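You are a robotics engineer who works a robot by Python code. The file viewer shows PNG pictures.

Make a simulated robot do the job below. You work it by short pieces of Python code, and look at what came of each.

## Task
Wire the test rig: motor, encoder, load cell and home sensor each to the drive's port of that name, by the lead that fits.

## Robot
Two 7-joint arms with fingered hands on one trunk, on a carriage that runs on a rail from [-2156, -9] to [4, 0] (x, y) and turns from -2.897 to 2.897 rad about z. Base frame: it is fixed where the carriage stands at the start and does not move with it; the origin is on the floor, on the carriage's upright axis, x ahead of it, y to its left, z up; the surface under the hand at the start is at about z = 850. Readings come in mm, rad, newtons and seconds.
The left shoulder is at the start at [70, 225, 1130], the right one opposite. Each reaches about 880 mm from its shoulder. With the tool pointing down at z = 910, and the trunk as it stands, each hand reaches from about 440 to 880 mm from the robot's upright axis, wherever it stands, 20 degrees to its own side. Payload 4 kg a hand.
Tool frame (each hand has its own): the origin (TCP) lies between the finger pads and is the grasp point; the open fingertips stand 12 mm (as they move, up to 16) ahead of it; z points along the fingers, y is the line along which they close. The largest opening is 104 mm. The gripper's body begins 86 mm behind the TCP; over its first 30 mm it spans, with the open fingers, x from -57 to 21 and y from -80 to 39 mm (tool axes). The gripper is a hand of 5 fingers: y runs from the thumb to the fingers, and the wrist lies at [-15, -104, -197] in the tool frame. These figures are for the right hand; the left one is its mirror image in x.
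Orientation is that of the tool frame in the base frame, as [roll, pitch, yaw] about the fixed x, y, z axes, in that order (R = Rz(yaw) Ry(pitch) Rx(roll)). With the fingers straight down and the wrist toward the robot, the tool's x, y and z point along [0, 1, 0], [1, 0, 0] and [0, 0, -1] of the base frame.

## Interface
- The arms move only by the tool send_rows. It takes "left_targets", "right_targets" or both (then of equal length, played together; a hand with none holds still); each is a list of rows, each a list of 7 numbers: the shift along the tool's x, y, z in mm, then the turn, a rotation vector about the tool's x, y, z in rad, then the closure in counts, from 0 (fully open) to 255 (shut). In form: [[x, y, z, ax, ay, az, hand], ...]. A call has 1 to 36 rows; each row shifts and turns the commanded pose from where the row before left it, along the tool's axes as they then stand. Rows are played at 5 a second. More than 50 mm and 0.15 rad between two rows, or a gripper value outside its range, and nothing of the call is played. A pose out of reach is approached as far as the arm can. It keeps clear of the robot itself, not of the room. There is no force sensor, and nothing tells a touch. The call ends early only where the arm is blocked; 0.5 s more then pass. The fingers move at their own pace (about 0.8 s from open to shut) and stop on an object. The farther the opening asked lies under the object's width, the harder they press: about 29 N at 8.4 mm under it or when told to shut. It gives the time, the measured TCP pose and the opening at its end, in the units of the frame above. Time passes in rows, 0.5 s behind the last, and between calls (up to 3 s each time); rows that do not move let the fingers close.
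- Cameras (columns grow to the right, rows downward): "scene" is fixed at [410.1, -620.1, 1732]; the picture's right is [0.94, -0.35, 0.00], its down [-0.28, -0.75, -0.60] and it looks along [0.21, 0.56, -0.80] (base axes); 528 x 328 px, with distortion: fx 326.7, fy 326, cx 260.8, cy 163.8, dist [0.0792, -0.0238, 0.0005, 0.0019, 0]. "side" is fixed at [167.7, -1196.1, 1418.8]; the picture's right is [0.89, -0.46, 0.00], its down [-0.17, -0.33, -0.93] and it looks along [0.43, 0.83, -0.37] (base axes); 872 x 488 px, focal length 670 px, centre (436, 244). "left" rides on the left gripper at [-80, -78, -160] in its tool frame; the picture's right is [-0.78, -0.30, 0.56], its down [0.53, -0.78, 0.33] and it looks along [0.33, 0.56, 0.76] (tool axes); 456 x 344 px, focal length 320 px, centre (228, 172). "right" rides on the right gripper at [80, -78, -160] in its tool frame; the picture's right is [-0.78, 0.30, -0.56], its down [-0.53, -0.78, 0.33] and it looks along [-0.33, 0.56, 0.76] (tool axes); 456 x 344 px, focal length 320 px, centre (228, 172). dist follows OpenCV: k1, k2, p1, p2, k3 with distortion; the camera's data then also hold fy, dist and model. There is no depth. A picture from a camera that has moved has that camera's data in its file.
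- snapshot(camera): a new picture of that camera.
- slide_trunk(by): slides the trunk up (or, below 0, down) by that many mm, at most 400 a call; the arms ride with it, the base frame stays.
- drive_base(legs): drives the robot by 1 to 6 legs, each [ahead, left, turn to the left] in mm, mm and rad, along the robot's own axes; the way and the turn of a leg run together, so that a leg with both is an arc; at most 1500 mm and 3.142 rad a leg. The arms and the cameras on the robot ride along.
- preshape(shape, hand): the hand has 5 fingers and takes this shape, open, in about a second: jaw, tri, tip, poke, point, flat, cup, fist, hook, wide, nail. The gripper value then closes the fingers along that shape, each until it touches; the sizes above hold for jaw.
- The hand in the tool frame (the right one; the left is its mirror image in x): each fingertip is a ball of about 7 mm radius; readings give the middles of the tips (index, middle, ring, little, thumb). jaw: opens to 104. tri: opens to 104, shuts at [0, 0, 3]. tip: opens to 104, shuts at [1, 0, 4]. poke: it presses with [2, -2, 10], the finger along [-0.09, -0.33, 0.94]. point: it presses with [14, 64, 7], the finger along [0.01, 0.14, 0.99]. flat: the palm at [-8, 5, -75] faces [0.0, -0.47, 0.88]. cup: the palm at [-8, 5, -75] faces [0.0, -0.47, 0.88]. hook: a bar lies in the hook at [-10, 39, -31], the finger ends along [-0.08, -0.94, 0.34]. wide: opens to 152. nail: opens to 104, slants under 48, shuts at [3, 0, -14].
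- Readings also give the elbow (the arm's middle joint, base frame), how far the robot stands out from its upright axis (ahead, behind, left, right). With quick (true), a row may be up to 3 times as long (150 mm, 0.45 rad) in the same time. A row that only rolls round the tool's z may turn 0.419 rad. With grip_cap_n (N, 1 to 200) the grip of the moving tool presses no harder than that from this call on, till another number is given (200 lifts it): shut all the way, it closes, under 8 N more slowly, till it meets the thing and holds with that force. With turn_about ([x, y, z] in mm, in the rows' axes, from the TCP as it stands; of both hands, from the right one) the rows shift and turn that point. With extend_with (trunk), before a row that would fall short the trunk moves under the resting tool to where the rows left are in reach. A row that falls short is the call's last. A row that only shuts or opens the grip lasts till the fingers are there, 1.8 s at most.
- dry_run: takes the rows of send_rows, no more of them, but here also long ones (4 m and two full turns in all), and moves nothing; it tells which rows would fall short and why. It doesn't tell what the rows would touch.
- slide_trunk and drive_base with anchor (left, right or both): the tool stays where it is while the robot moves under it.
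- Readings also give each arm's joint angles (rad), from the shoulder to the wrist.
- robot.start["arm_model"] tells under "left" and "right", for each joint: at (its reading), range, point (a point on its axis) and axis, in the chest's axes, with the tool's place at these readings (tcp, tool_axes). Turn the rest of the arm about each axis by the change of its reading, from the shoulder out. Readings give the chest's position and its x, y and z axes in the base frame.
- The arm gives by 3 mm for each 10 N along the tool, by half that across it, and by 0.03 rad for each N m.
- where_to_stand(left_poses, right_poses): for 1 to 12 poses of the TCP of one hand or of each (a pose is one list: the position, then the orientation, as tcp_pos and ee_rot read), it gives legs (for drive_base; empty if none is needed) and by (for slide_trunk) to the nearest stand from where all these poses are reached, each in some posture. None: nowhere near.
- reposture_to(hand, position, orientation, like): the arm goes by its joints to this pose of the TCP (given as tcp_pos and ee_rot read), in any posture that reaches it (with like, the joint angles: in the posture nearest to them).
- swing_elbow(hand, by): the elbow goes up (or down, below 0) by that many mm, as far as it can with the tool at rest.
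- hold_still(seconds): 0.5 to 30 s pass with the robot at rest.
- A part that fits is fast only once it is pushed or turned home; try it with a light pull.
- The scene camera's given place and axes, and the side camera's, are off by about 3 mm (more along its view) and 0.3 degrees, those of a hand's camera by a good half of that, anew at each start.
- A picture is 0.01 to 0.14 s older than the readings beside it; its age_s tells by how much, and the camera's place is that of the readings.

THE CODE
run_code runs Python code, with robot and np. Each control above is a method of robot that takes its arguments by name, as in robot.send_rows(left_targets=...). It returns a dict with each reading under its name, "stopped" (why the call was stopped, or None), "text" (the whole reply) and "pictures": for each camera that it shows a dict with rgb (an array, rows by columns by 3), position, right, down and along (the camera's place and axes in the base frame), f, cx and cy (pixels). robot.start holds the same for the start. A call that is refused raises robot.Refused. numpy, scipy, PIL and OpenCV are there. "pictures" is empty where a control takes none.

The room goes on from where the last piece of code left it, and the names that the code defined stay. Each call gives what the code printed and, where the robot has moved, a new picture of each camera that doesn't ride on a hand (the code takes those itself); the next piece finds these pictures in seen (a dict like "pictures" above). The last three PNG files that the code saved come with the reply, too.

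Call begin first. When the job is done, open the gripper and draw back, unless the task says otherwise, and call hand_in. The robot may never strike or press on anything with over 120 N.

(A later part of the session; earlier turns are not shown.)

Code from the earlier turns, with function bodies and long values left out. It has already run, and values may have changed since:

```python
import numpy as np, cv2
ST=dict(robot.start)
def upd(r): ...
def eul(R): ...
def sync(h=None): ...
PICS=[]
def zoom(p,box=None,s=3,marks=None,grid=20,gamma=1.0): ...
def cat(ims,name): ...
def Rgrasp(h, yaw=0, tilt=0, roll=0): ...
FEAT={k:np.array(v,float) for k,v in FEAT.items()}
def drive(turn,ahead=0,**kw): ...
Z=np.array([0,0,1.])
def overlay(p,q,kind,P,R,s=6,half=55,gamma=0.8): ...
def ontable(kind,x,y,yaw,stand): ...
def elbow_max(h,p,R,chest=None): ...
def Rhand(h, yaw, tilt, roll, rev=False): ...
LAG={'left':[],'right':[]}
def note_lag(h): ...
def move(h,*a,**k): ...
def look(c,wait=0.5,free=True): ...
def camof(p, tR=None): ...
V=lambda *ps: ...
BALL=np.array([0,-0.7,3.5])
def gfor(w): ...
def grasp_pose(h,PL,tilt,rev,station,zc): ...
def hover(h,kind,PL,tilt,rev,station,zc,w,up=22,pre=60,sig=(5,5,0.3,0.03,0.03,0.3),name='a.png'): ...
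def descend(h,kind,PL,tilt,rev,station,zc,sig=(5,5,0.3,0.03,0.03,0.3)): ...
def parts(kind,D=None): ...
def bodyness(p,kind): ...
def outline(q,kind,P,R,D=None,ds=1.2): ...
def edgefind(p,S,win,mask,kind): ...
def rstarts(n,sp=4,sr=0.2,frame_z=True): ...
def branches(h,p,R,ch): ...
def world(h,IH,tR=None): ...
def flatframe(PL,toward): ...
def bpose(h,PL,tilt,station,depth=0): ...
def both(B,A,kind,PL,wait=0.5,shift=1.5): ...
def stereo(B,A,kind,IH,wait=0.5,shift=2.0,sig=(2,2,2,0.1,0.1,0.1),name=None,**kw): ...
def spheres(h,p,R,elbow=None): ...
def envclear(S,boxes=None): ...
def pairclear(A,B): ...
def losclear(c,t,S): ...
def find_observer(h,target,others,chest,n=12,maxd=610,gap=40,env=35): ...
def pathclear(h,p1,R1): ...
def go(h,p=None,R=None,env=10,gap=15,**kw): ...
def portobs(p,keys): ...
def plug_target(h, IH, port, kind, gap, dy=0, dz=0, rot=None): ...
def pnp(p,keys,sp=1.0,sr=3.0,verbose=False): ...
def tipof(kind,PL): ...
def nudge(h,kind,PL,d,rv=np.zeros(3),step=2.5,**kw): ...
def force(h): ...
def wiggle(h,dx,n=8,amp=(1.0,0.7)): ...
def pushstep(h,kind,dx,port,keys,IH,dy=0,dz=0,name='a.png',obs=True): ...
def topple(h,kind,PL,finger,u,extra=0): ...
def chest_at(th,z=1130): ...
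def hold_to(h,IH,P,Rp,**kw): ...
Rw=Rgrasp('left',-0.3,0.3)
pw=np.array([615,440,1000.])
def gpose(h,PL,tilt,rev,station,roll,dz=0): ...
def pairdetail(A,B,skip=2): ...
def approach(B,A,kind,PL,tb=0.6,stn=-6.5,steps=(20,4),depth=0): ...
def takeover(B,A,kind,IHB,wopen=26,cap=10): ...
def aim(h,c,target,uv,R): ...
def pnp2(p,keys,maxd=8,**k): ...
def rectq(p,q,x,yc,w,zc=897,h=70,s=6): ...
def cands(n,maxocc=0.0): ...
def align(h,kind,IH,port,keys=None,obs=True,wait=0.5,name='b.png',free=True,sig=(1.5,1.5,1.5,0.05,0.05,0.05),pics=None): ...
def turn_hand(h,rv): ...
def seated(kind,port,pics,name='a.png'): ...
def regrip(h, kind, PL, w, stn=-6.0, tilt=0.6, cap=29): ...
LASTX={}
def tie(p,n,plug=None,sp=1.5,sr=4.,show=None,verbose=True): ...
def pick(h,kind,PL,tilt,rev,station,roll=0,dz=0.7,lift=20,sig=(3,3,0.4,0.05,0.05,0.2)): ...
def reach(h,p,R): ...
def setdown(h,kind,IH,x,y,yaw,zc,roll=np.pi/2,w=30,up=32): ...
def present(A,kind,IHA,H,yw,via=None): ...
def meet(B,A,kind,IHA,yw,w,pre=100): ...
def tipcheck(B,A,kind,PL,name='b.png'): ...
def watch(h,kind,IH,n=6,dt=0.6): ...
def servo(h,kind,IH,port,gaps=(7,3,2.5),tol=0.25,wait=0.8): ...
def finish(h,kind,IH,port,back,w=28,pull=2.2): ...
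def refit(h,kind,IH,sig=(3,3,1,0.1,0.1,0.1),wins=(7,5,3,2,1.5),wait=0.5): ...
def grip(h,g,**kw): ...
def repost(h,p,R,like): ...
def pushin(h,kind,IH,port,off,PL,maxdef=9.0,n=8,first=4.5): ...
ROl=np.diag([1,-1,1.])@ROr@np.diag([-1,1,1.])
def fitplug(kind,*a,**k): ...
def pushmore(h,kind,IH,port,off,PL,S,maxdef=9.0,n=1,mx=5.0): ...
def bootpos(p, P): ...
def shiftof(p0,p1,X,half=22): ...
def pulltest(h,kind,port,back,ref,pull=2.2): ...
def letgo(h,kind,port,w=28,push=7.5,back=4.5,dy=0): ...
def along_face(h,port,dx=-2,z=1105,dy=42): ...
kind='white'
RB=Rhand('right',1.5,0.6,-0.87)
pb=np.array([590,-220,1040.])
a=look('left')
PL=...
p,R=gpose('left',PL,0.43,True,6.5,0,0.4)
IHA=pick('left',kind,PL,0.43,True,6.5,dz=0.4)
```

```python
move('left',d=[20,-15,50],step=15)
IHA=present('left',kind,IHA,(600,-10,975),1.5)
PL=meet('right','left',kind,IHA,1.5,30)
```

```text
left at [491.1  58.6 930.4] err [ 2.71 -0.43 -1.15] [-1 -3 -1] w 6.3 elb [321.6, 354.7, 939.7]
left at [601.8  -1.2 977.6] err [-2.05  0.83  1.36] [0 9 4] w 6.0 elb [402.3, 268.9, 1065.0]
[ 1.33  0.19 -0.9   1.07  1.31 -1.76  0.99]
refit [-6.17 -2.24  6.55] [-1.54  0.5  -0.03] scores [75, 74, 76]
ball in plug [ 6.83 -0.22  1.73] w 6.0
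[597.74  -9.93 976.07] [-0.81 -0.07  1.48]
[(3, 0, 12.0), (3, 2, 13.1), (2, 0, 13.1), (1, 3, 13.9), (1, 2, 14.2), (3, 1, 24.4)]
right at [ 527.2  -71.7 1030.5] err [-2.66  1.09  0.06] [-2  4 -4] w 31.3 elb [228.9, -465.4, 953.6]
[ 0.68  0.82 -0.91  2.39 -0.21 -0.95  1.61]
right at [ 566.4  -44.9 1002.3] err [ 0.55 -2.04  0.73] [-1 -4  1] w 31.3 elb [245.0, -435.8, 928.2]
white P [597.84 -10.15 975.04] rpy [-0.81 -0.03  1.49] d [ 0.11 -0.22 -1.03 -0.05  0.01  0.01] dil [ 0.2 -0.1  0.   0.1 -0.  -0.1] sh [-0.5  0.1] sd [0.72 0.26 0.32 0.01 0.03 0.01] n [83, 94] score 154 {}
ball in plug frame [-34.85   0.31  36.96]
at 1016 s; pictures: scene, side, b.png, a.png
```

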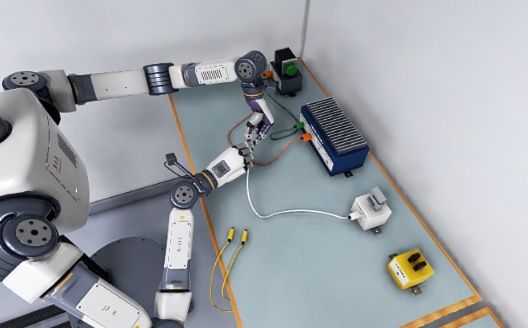

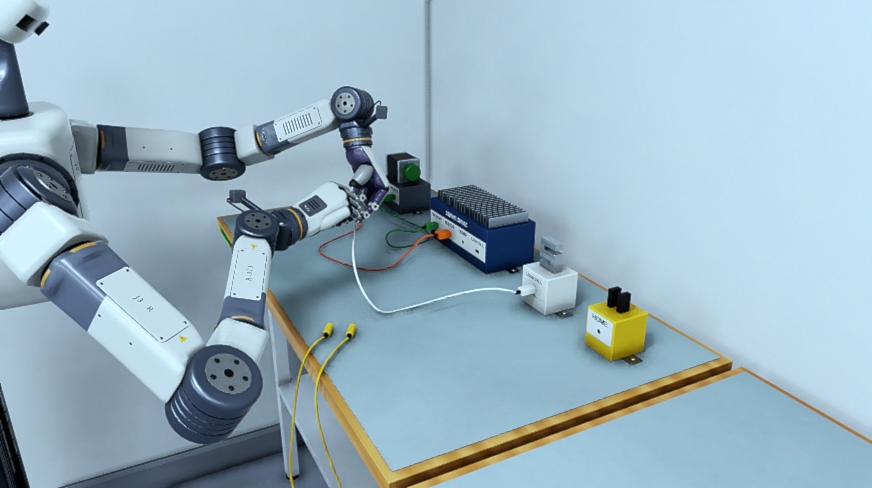

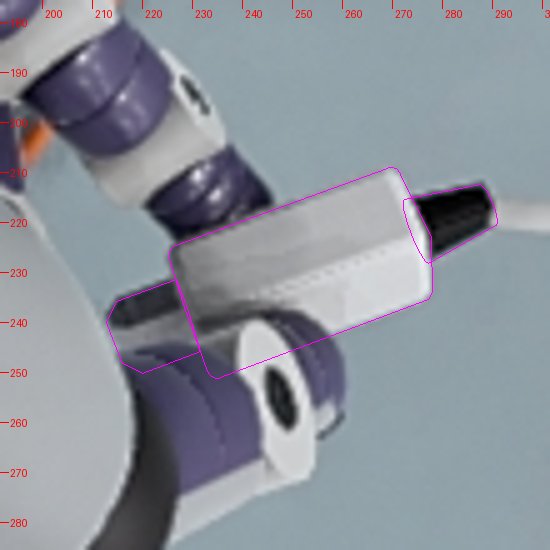

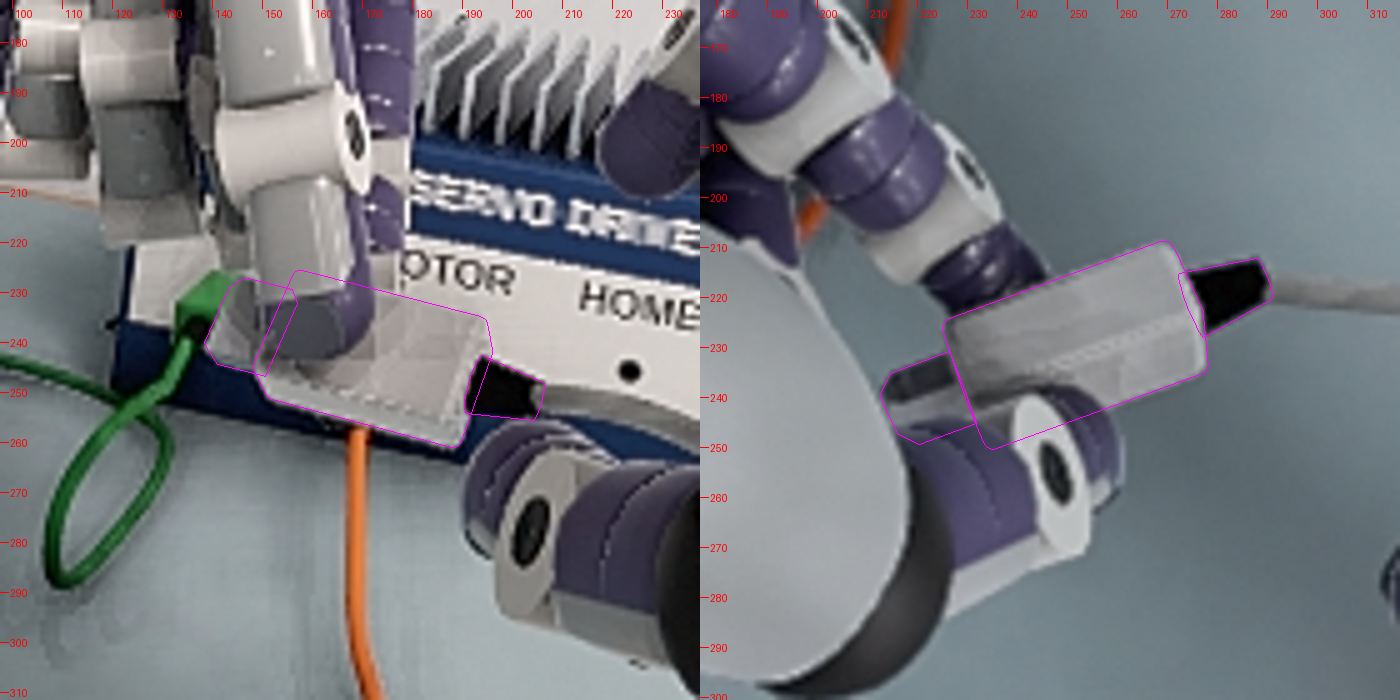

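```python
PL,IHB=approach('right','left',kind,PL)
tipcheck('right','left',kind,PL)
```

```text
right at [584.1 -30.6 988.9] dlag [ 1.52 -1.56  0.53] [ 4 -2  6] w 31.3
white P [597.01  -9.74 974.5 ] rpy [-0.8  -0.02  1.48] d [-0.83  0.41 -0.54 -0.01  0.01 -0.  ] dil [ 0.3  0.   0.   0.2  0.1 -0. ] sh [0.  0.1] sd [0.73 0.24 0.3  0.01 0.04 0.01] n [102, 55] score 125 {}
ball in plug frame [-19.    -1.26  15.53]
right at [593.8 -20.  979.9] dlag [1.71 0.16 0.78] [-2  1  1] w 31.3
white P [596.56 -10.42 975.36] rpy [-0.76 -0.01  1.45] d [-0.45 -0.67  0.85 -0.01  0.04 -0.03] dil [ 0.1 -0.  -0.   0.1  0.2  0. ] sh [-1.   0.9] sd [0.76 0.18 0.31 0.01 0.06 0.01] n [111, 33] score 106 {}
ball in plug frame [-8.09 -0.06  1.76]
right at [593.9 -18.9 979.1] dlag [-0.13 -0.24  1.21] [-4 -2  2] w 31.3
white P [597.19 -10.88 975.73] rpy [-0.75 -0.02  1.48] d [ 0.63 -0.46  0.38  0.02  0.02  0.03] dil [ 0.1 -0.1 -0.1  0.3  0.1  0. ] sh [-1.2  0.7] sd [0.74 0.17 0.32 0.01 0.06 0.01] n [116, 27] score 105 {}
ball in plug frame [-6.15  0.74  0.64]
at 1022 s; pictures: scene, side, a.png, b.png
```

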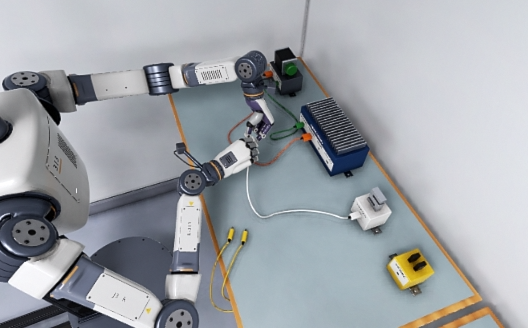

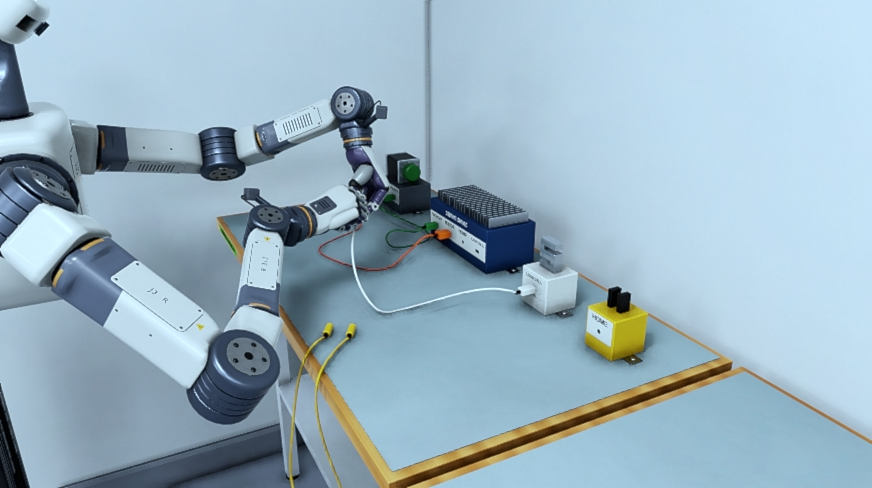

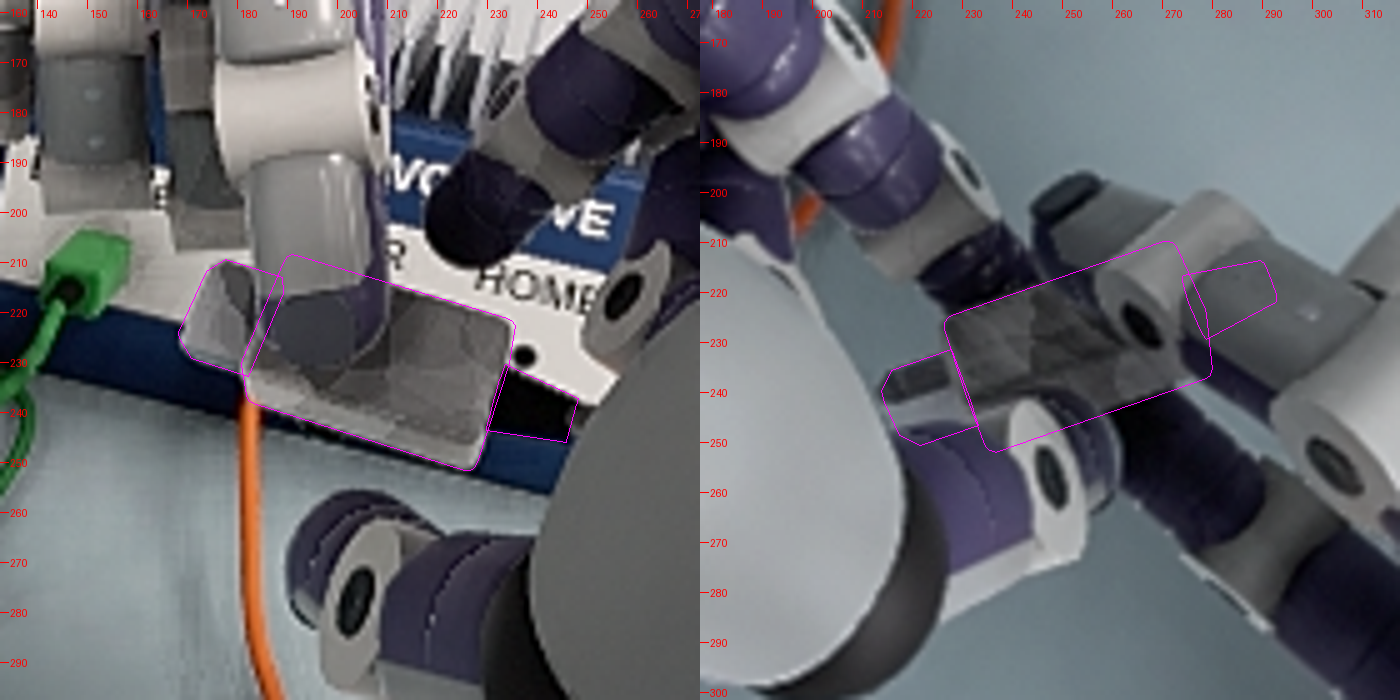

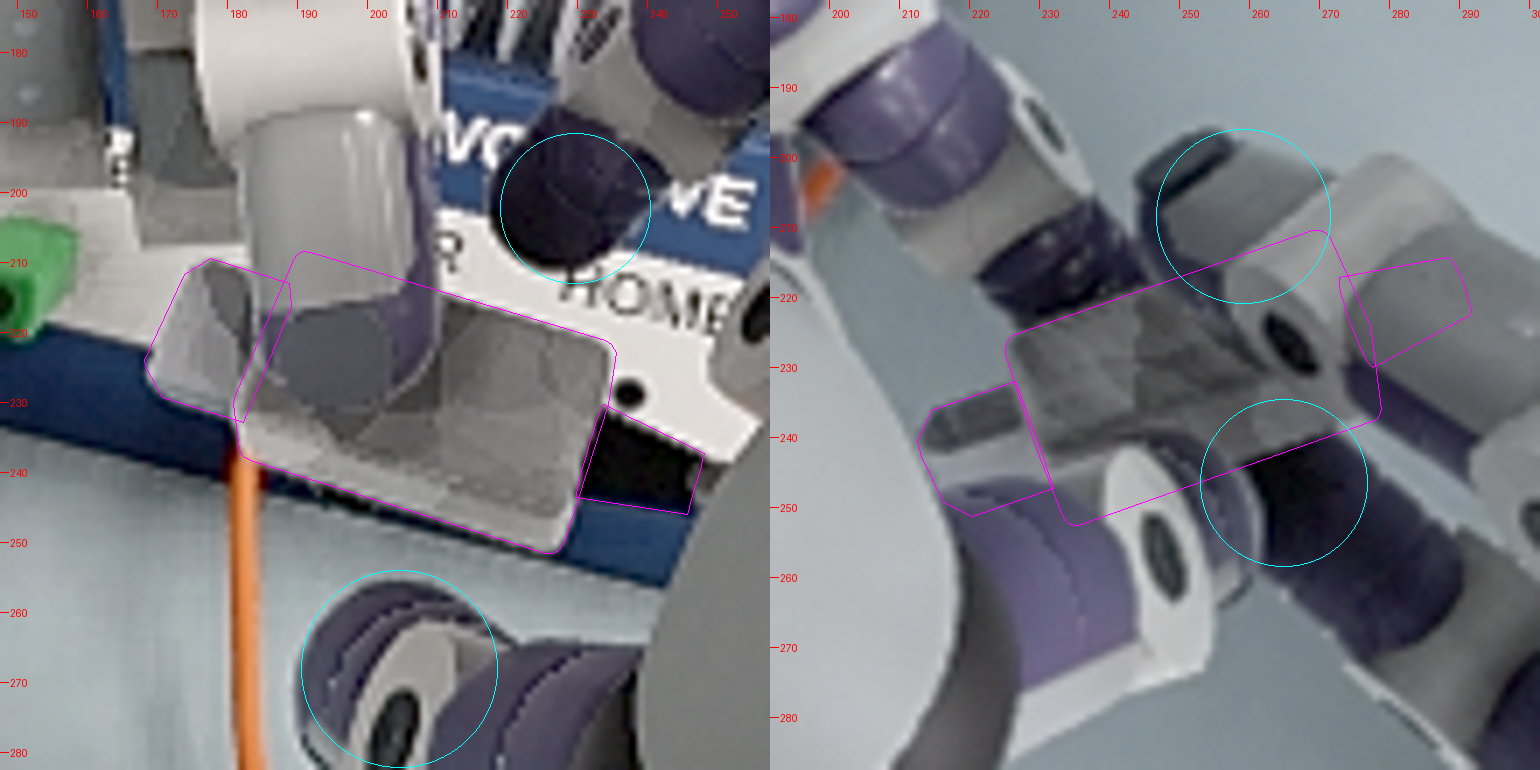

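```python
IHB=takeover('right','left',kind,IHB,wopen=24)
```

```text
right width 12.3 tips [[0.4, 10.2, 5.0], [-9.2, -4.3, -52.1], [-24.8, -6.7, -60.3], [-36.0, -8.1, -66.1], [-0.4, -14.1, 3.3]]
 settled 12.2
left width 23.7 tips [[-0.2, 20.6, 3.7], [9.1, -4.0, -47.5], [24.8, -6.8, -55.8], [36.4, -8.3, -62.0], [0.5, -20.8, 2.8]]
left at [ 629.2   12.8 1009.3] lag [-2.26 -2.02  1.78] [ 1  7 -6] w 23.7
white P [ 5.08 -1.49  7.99] rpy [ 3.1  -0.56  0.03] d [ 0.24 -1.47  0.62 -0.05  0.    0.  ] dil [ 0.1  0.  -0.   0.1 -0.1  0. ] sh [-2.2  1.4] sd [0.38 0.42 0.95 0.04 0.02 0.02] n [111, 43] score 121 {}
ball in plug [-6.67 -0.97  1.06] plug vs nominal [-0.02 -0.04 -0.02] w 12.3
at 1028 s; pictures: scene, side, a.png
```

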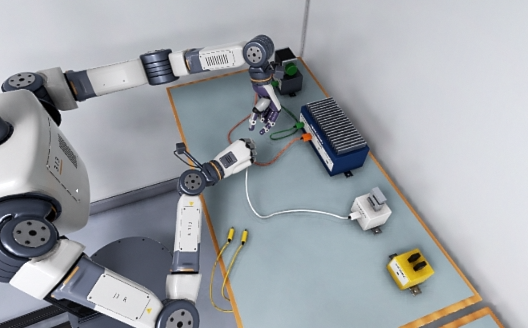

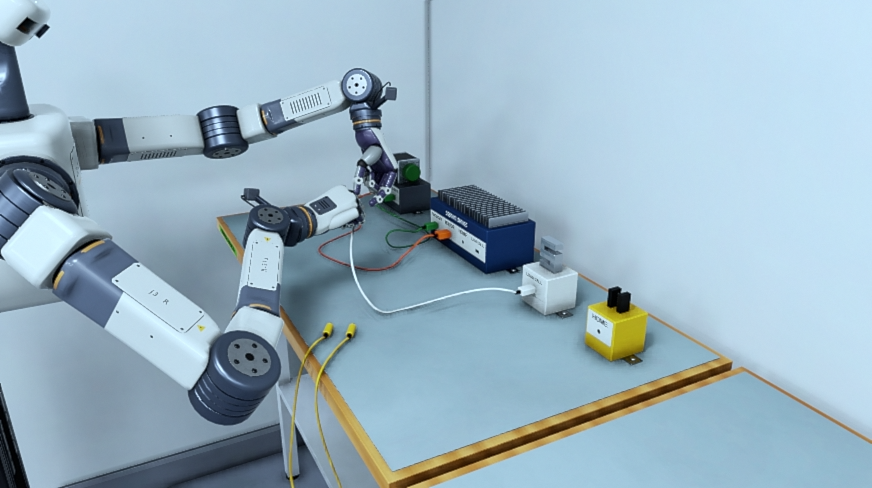

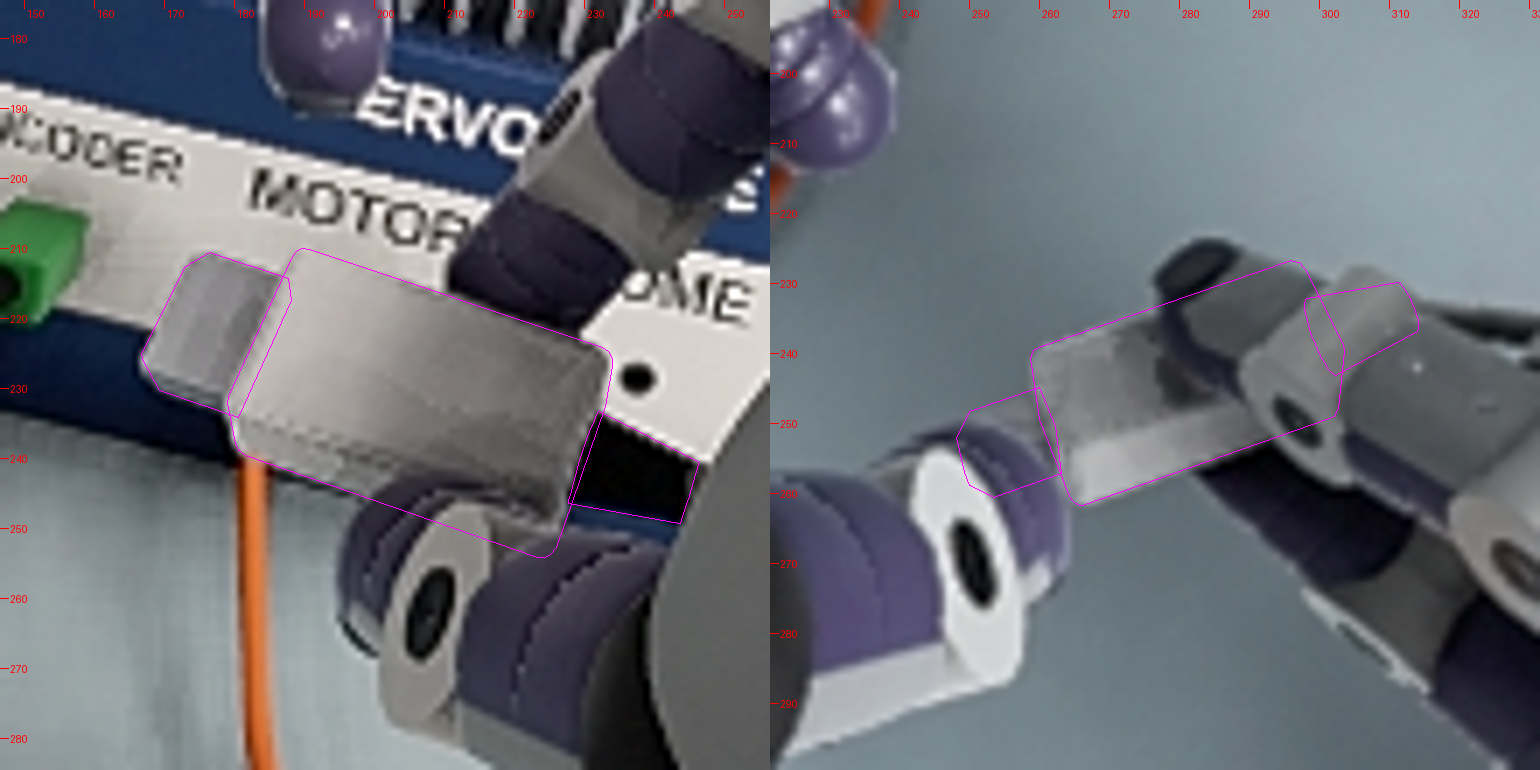

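```python
move('left',d=[10,70,30])
port='d_lc'
pI,RI=plug_target('right',IHB,FEAT[port],kind,22);print(pI,eul(RI))
pE,_=plug_target('right',IHB,FEAT[port],kind,-20)
print(reach('right',pI,RI),reach('right',pE,RI))
for th in (0,0.15,0.3):
    print('th',th);branches('right',pE,RI,chest_at(th))
cam=(598,FEAT[port][1]+247,950)
pO,RO2=aim('left',cam,FEAT[port],(361,130),ROl);print(pO,eul(RO2))
S=spheres('left',pO,RO2);print(envclear(S),pairclear(S,spheres('right',pI,RI)),pairclear(S,spheres('right',pE,RI)))
for th in (0,0.15,0.3):
    print('th',th,elbow_max('left',pO,RO2,chest_at(th)));branches('left',pO,RO2,chest_at(th))
print(pw,eul(Rw))
```

```text
left at [ 642.    88.8 1036.2] err [ 0.54  3.98 -1.32] [-1 -1  3] w 23.7 elb [405.2, 302.5, 1124.7]
[774.71 -97.84 893.79] [-3.11 -0.56  0.01]
ok right hand would fall short: row 30 (row 30: the arm is stretched; short by 7.0 mm and 0.052 rad; no clear posture reaches the last pose from here; it does with
th 0
th 0.15
    1 (0.05, array([ 1.14, -0.35,  0.43,  0.69,  1.89,  1.36, -1.22]), array([ 384.62,  -61.84, 1011.77]))
    1 (0.3, array([ 1.41,  0.14, -1.44,  0.69, -2.57,  1.56, -0.67]), array([ 439.17, -190.29, 1076.91]))
    1 (0.5, array([ 1.5 ,  0.14, -1.71,  0.69, -2.31,  1.5 , -0.59]), array([ 442.15, -189.7 , 1102.12]))
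    -1 (0.1, array([ 1.12, -0.3 ,  0.27,  0.69, -1.11, -1.41,  1.94]), array([ 388.38,  -74.52, 1005.35]))
    -1 (0.35, array([ 1.15, -0.05, -0.46,  0.69, -0.39, -1.6 ,  2.14]), array([ 412.49, -141.07, 1006.29]))
    -1 (0.39, array([ 1.2 ,  0.03, -0.73,  0.69, -0.12, -1.62,  2.23]), array([ 421.54, -161.48, 1019.68]))
    -1 (0.41, array([ 1.35,  0.13, -1.27,  0.69,  0.41, -1.59,  2.42]), array([ 436.15, -187.29, 1061.54]))
    -1 (0.43, array([ 1.39,  0.14, -1.38,  0.69,  0.52, -1.57,  2.46]), array([ 438.22, -189.51, 1071.55]))
th 0.3
    1 (0.37, array([ 0.97,  0.  , -0.08,  0.99,  2.44,  1.64, -1.21]), array([ 412.15, -108.49,  953.34]))
    1 (0.23, array([ 1.33,  0.43, -1.32,  0.99, -2.64,  1.7 , -0.62]), array([ 466.37, -223.42, 1059.48]))
    1 (0.05, array([ 1.83, -0.33,  2.51,  0.99, -0.16,  0.75, -0.79]), array([ 408.77,   -5.43, 1196.73]))
    -1 (0.34, array([ 0.97, -0.06,  0.05,  0.99, -0.83, -1.59,  1.88]), array([405.77, -90.13, 953.45]))
    -1 (0.25, array([ 1.05,  0.25, -0.59,  0.99, -0.17, -1.76,  2.18]), array([ 439.33, -176.4 ,  979.67]))
    -1 (0.25, array([ 1.17,  0.36, -0.93,  0.99,  0.16, -1.76,  2.35]), array([ 454.28, -206.22, 1013.73]))
    -1 (0.28, array([ 1.61,  0.42, -1.93,  0.99,  1.  , -1.52,  2.72]), array([ 474.2 , -216.76, 1135.32]))
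[781.04  85.89 932.8 ] [ 2.25 -0.28  0.76]
26.14945017371496 55.81338218012533 37.35488458329516
th 0 (np.float64(391.27623969356904), np.float64(582.5251500501671))
    1 (0.41, array([ 0.77,  0.01,  0.07,  1.11, -1.91,  0.92,  1.71]), array([321.47, 226.62, 900.22]))
    1 (0.97, array([ 1.25,  0.57, -1.46,  1.11,  0.27,  0.3 ,  0.78]), array([ 352.07,  390.98, 1038.32]))
    1 (0.71, array([ 1.45,  0.56, -1.86,  1.11,  0.97,  0.4 ,  0.34]), array([ 366.01,  387.07, 1089.32]))
    -1 (0.24, array([ 0.81, -0.16,  0.36,  1.11,  1.01, -1.08, -1.53]), array([326.64, 176.67, 910.89]))
    -1 (0.38, array([ 1.04,  0.51, -1.03,  1.11,  2.49, -0.34, -1.72]), array([338.28, 374.95, 984.73]))
    -1 (0.05, array([ 1.26,  0.57, -1.49,  1.11, -2.81, -0.3 , -2.41]), array([ 352.99,  391.44, 1042.08]))
th 0.15 (np.float64(359.8052236533812), np.float64(615.3099788840861))
    1 (0.5, array([ 0.96,  0.1 , -0.53,  0.87, -1.34,  0.64,  1.59]), array([316.58, 296.49, 948.34]))
    1 (0.65, array([ 1.11,  0.25, -1.06,  0.87, -0.64,  0.44,  1.34]), array([326.51, 343.22, 991.96]))
    1 (0.7, array([ 1.34,  0.3 , -1.63,  0.87,  0.39,  0.41,  0.76]), array([ 341.92,  360.32, 1054.16]))
    1 (0.7, array([ 1.37,  0.3 , -1.69,  0.87,  0.5 ,  0.42,  0.7 ]), array([ 343.77,  359.97, 1061.37]))
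    -1 (0.56, array([ 1.  ,  0.16, -0.71,  0.87,  2.01, -0.56, -1.6 ]), array([319.35, 315.63, 960.96]))
    -1 (0.05, array([ 1.33,  0.3 , -1.59,  0.87, -2.81, -0.41, -2.35]), array([ 341.01,  360.24, 1050.46]))
th 0.3 (np.float64(302.88062721116967), np.float64(649.1963356629063))
    1 (0.1, array([ 1.07, -0.3 ,  0.07,  0.51, -1.84,  0.88,  1.34]), array([312.07, 226.77, 991.52]))
    1 (0.37, array([ 1.33, -0.03, -1.59,  0.51,  0.18,  0.58,  0.94]), array([ 324.44,  303.71, 1049.12]))
    1 (0.35, array([ 1.43, -0.05, -1.99,  0.51,  0.71,  0.62,  0.77]), array([ 330.52,  299.62, 1074.06]))
    -1 (0.32, array([ 1.17, -0.08, -0.89,  0.51,  2.35, -0.64, -1.89]), array([ 315.13,  285.23, 1008.74]))
    -1 (0.34, array([ 1.19, -0.07, -1.02,  0.51,  2.51, -0.61, -1.94]), array([ 316.52,  290.76, 1014.96]))
    -1 (0.12, array([ 1.23, -0.05, -1.19,  0.51,  2.74, -0.59, -2.01]), array([ 318.63,  296.69, 1024.21]))
    -1 (0.33, array([ 1.41, -0.04, -1.91,  0.51, -2.54, -0.61, -2.34]), array([ 329.3 ,  301.11, 1068.92]))
    -1 (0.36, array([ 1.42, -0.04, -1.93,  0.51, -2.5 , -0.61, -2.35]), array([ 329.7 ,  300.61, 1070.53]))
[ 615.  440. 1000.] [3.14 0.3  2.84]
at 1029 s; pictures: scene, side
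```

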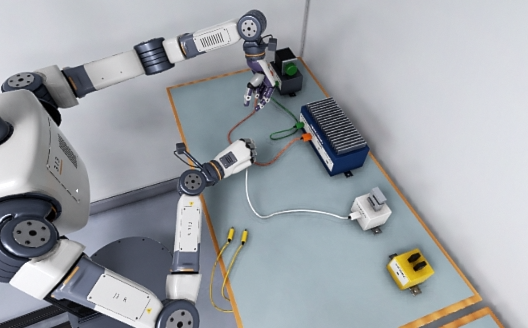

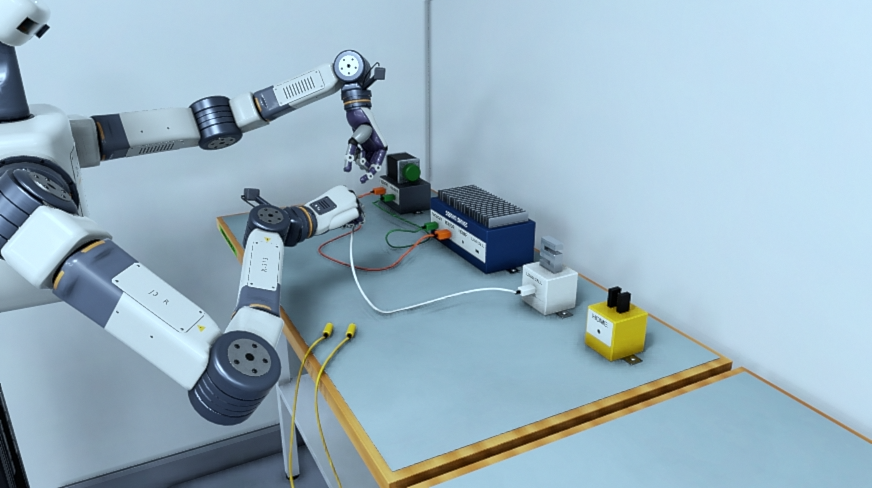

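```python
go('right',(640,-150,965),Rgrasp('right',0,0.6),step=15);print(np.round(ST['right_joint angles'],2))
go('left',(700,130,1010),RO2,step=20);print(np.round(ST['left_joint angles'],2))
drive(0.23,anchor='both')
print(np.round(ST['right_joint angles'],2),np.round(ST['left_joint angles'],2))
IHB,im=refit('right',kind,IHB,sig=(2,2,1.5,.1,.1,.1));im.save('b.png');print('ball in plug',IHB[1].T@(BALL-IHB[0]),'w',ST['right_width'])
```

```text
right at [ 640.1 -151.5  965.3] err [ 0.1 -1.5  0.3] [ 4 -1 -1] w 12.3 elb [311.7, -166.7, 904.2]
[ 0.76 -0.16 -0.39  1.63 -0.74 -2.01  1.72]
left at [ 699.7  126.9 1011.7] err [-0.3 -3.1  1.7] [ 2  3 -4] w 23.7 elb [281.3, 446.9, 984.7]
[ 0.9   0.76 -0.79  1.59  1.74 -0.36 -0.91]
base [-2.3, -0.1, 0.227] chest [-1.2, 0.3, 1132.3] L [700.2, 127.2, 1011.6] [265.5, 408.6, 975.6] R [640.5, -151.3, 965.4] [325.8, -125.1, 876.2]
[ 0.65 -0.08 -0.13  1.85 -0.9  -2.01  1.54] [ 1.02  0.39 -0.86  1.35  1.76 -0.48 -1.06]
refit [ 5.38 -1.17  7.61] [ 3.08 -0.58  0.03] scores [79, 80, 80]
ball in plug [-6.74 -0.64  0.49] w 12.9
at 1040 s; pictures: scene, side, b.png
```

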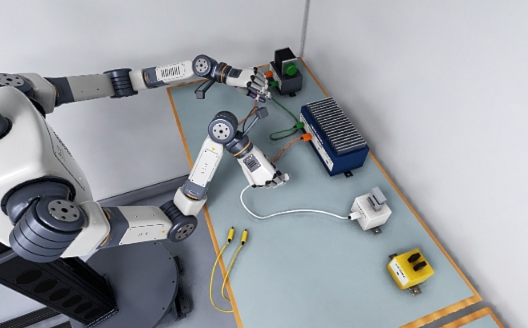

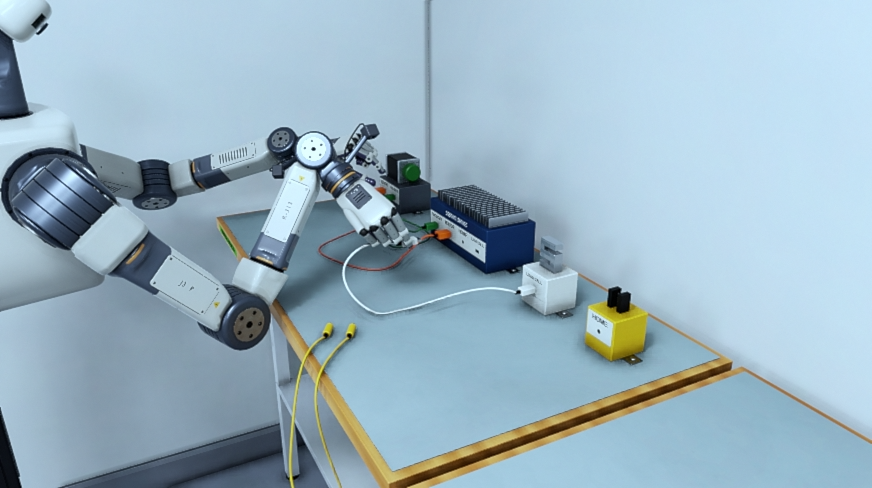

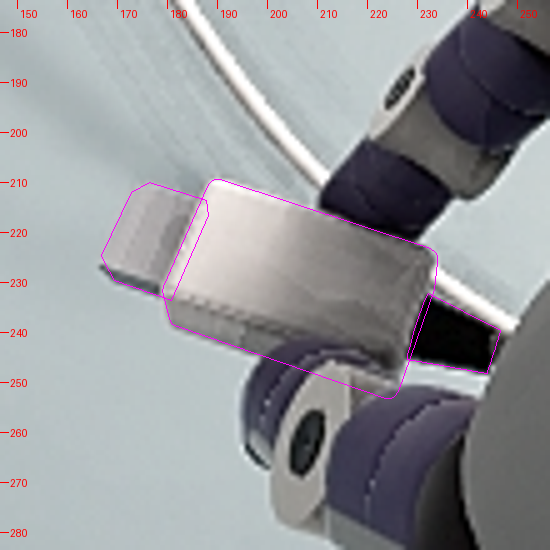

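```python
r=upd(robot.swing_elbow(hand='right',by=70));sync('right');LAG['right']=[];note_lag('right');print(r.get('stopped'),ST['right_elbow'],np.round(ST['right_joint angles'],2))
pI,RI=plug_target('right',IHB,FEAT[port],kind,22)
go('right',pI+[-30,0,25],RI,step=12);print(np.round(ST['right_joint angles'],2))
go('right',pI,RI,step=6,env=5);print(np.round(ST['right_joint angles'],2))
cam=(592,FEAT[port][1]+247,960)
pO,RO2=aim('left',cam,FEAT[port],(361,130),ROl);print(pO)
go('left',pO+[-15,15,35],RO2,step=15);go('left',pO,RO2,step=8)
grip('right',255,grip_cap_n=16)
LASTX.clear();IHB,off,rv,PL=align('right',kind,IHB,port)
cat([zoom(PICS[-2],s=2),zoom(PICS[-1],s=2)],'a.png')
```

```text
None [325.8, -125.1, 876.2] [ 0.65 -0.08 -0.13  1.85 -0.9  -2.01  1.54]
right at [745.5 -98.5 918.9] err [ 0.89 -0.92  0.72] [ 4 -3  0] w 12.9 elb [377.5, -139.1, 923.9]
[ 0.85 -0.   -0.26  1.33 -0.6  -1.86  1.91]
right at [773.3 -97.8 892.6] err [-1.31 -0.22 -0.58] [-4  1  0] w 12.9 elb [385.0, -132.9, 932.5]
[ 0.89 -0.01 -0.24  1.15 -0.6  -1.74  1.97]
[775.51  88.59 938.35]
left at [759.2 102.3 971.8] err [-1.31 -1.29 -1.55] [-2  1 -1] w 23.7 elb [302.0, 338.6, 975.7]
left at [777.1  89.4 939.4] err [1.59 0.81 1.05] [-3  0 -2] w 23.7 elb [310.3, 302.0, 971.7]
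right width 10.5 tips [[5.0, 10.9, 5.5], [-7.5, -2.0, -59.3], [-25.4, -5.1, -66.0], [-37.5, -6.0, -71.0], [-1.4, -14.1, 2.2]]
 settled 10.1
 tie 410 right drive [-0.1  1.3 -0.9  1.7  0.8 -3.9] px 7993 rms [0.078, 0.078]
 tie 411 left drive [-0.8  0.5  0.7  0.4  5.1  0.5] px 8573 rms [0.065]
white P [783.29 -94.53 889.09] rpy [ 0.01 -0.03  0.07] d [ 1.75  0.7   1.37  0.01 -0.03  0.07] dil [ 0.3 -0.  -0.   0.3 -0.1 -0.2] sh [-0.  0.] sd [0.15 0.12 0.25 0.03 0.01 0.01] n [113, 51] score 134 {}
TIP-PORT [-22.01   3.16  -0.05] plug rot mrad [  9. -26.  66.] ball in plug [-8.58 -0.74 -0.64]
at 1050 s; pictures: scene, side, b.png, a.png
```

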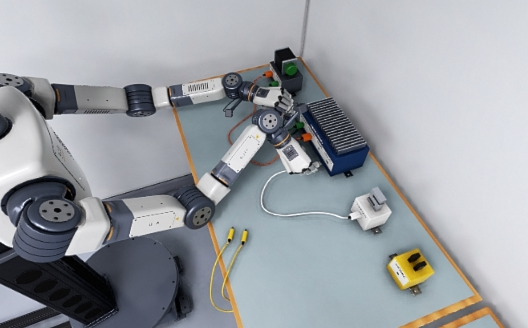

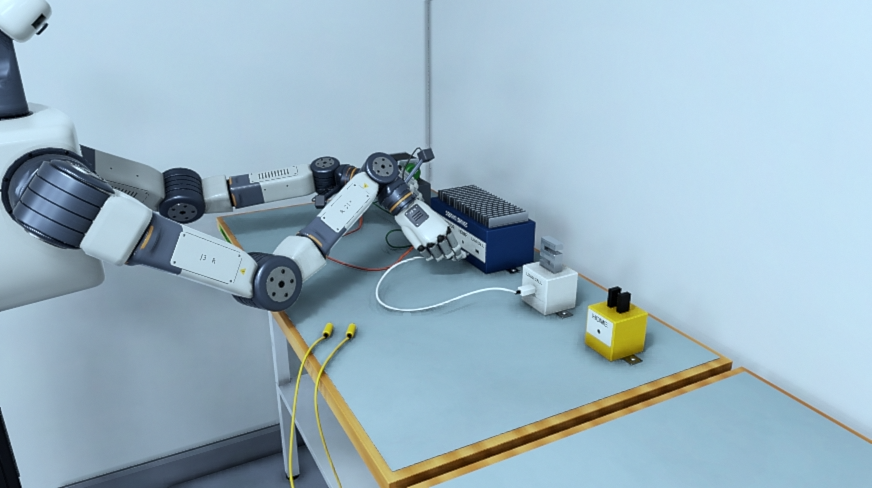

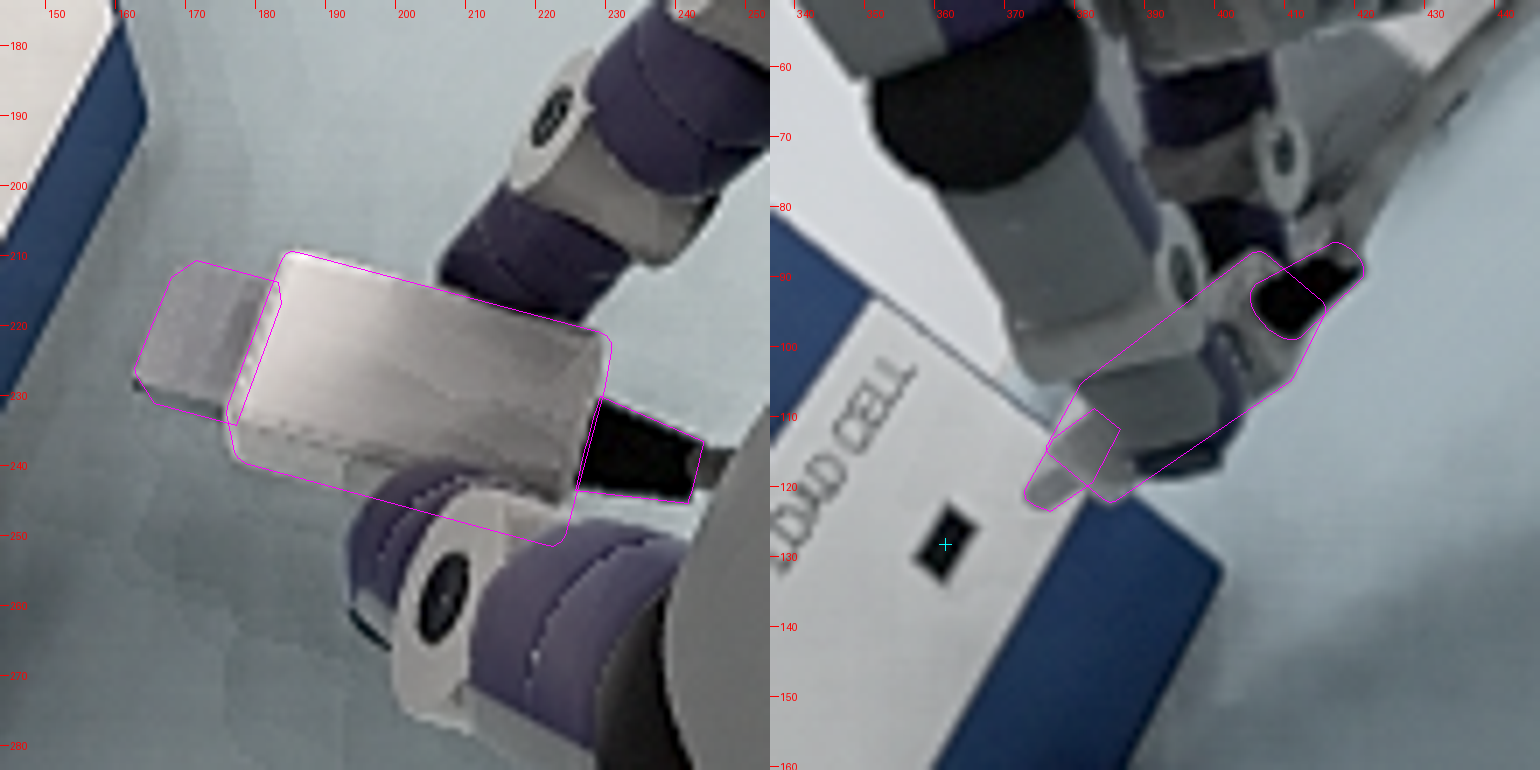

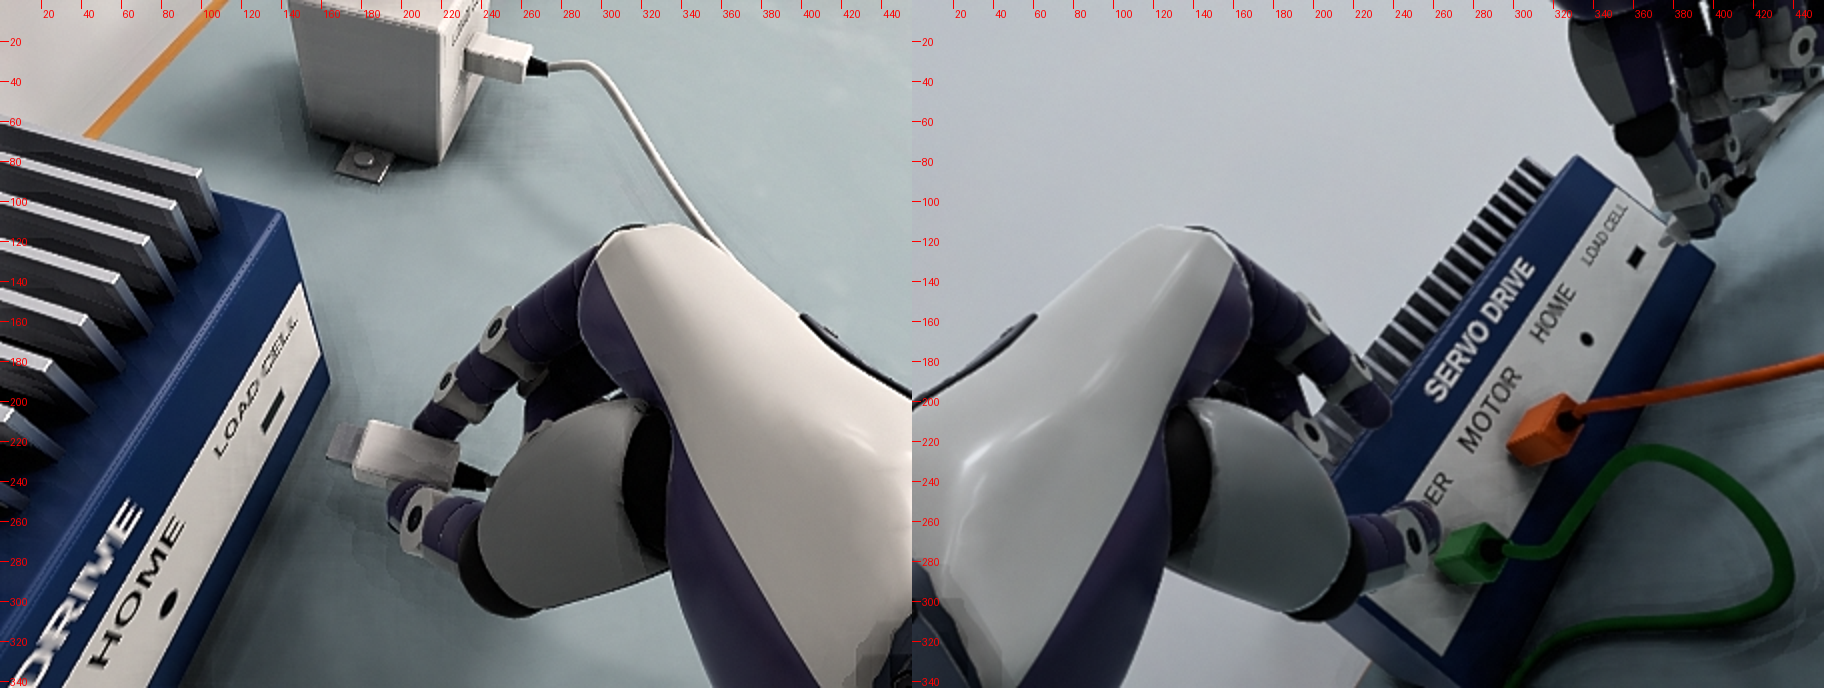

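```python
IHB,off,rv,PL=servo('right',kind,IHB,port,gaps=(12,6,3,2.5))
print(ST['right_elbow'],ST['right_fingertips'],ST['right_width'])
```

```text
tie 412 right drive [-0.1  1.4 -0.8  1.7  1.2 -3.7] px 7995 rms [0.079, 0.079]
 tie 413 left drive [-0.7  0.4  0.7  0.2  4.8  0.6] px 8498 rms [0.066]
white P [783.42 -94.54 889.24] rpy [ 0.02 -0.03  0.05] d [ 0.12 -0.    0.18  0.01 -0.   -0.01] dil [ 0.2 -0.1 -0.1  0.2 -0.1 -0.2] sh [-0.  0.] sd [0.16 0.13 0.26 0.03 0.01 0.01] n [108, 43] score 125 {}
TIP-PORT [-21.87   2.83   0.24] plug rot mrad [ 21. -32.  54.] ball in plug [-8.7  -0.86 -0.75]
right at [783.2 -97.6 893.6] dlag [0.01 1.68 1.  ] [4 6 1] w 9.6
 tie 414 right drive [ 1.   1.  -0.3  1.9  2.6 -3.6] px 5664 rms [0.077, 0.077]
 tie 415 left drive [-0.4  0.5  0.9  0.3  5.3 -0.2] px 7993 rms [0.068]
white P [794.66 -96.21 890.87] rpy [ 0.03 -0.02 -0.1 ] d [ 0.13 -0.47  0.39  0.02 -0.01 -0.1 ] dil [ 0.4  0.1 -0.1  0.1 -0.1 -0.1] sh [0. 0.] sd [0.15 0.19 0.31 0.04 0.01 0.01] n [97, 28] score 109 {}
TIP-PORT [-10.71  -2.71   1.52] plug rot mrad [  27.  -20. -104.] ball in plug [-8.75 -1.33 -1.01]
right at [788.5 -99.  892.7] dlag [-0.09  0.59  0.64] [3 5 2] w 8.0
 tie 416 right drive [ 0.6 -0.   0.1  3.6  2.1 -5.4] px 5944 rms [0.09, 0.09, 0.09, 0.09, 0.09, 0.09]
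 tie 417 left drive [-0.3  0.4  1.   0.5  5.7 -0.1] px 7876 rms [0.072]
white P [797.98 -96.64 889.52] rpy [0.01 0.   0.07] d [-0.8   0.04 -0.75  0.    0.01  0.07] dil [ 0.3  0.1 -0.   0.1  0.1 -0.1] sh [0. 0.] sd [0.15 0.14 0.29 0.04 0.01 0.01] n [105, 32] score 114 {}
TIP-PORT [-7.32  1.15 -0.36] plug rot mrad [12.  4. 71.] ball in plug [-8.03 -0.79 -0.33]
right at [792.2 -98.2 892.5] dlag [-0.3  -0.08 -0.19] [ 2 -2 -1] w 7.7
 tie 418 right drive [ 0.3  0.4 -0.9  4.5  1.1 -6.7] px 4846 rms [0.101, 0.101, 0.101, 0.101, 0.101, 0.101]
 tie 419 left drive [-0.3  0.3  1.   0.5  5.6  0. ] px 7623 rms [0.077, 0.077]
white P [801.55 -95.21 889.07] rpy [ 0.01 -0.    0.01] d [-0.21  0.15  0.34  0.01 -0.    0.01] dil [ 0.3  0.  -0.1  0.1  0.  -0.1] sh [-0.  0.] sd [0.17 0.16 0.33 0.04 0.01 0.01] n [101, 29] score 104 {}
TIP-PORT [-3.69  0.97 -0.64] plug rot mrad [10. -3.  5.] ball in plug [-7.83 -0.89 -0.64]
right at [792.6 -99.4 894.1] dlag [-0.96 -0.68  0.68] [-2  4 -5] w 7.7
 tie 420 right drive [ 0.4  0.2 -1.7  4.1  0.6 -9.4] px 4545 rms [0.108, 0.108, 0.109, 0.108, 0.108, 0.108]
 tie 421 left drive [-0.3  0.3  1.   0.4  5.6  0.1] px 7624 rms [0.078, 0.078]
white P [802.52 -95.92 889.51] rpy [ 0.01  0.   -0.  ] d [0.05 0.09 0.15 0.01 0.   0.  ] dil [ 0.3  0.  -0.1  0.1  0.  -0.1] sh [ 0. -0.] sd [0.18 0.16 0.33 0.04 0.01 0.01] n [104, 31] score 108 {}
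TIP-PORT [-2.71  0.07 -0.34] plug rot mrad [ 9.  2. -3.] ball in plug [-7.87 -0.98 -0.8 ]
[399.8, -121.6, 965.0] [[2.8, 10.8, 5.7], [-7.5, -2.0, -59.3], [-25.4, -5.1, -66.0], [-37.5, -6.0, -71.0], [1.6, -14.4, 2.8]] 7.7
at 1059 s; pictures: scene, side, b.png
```

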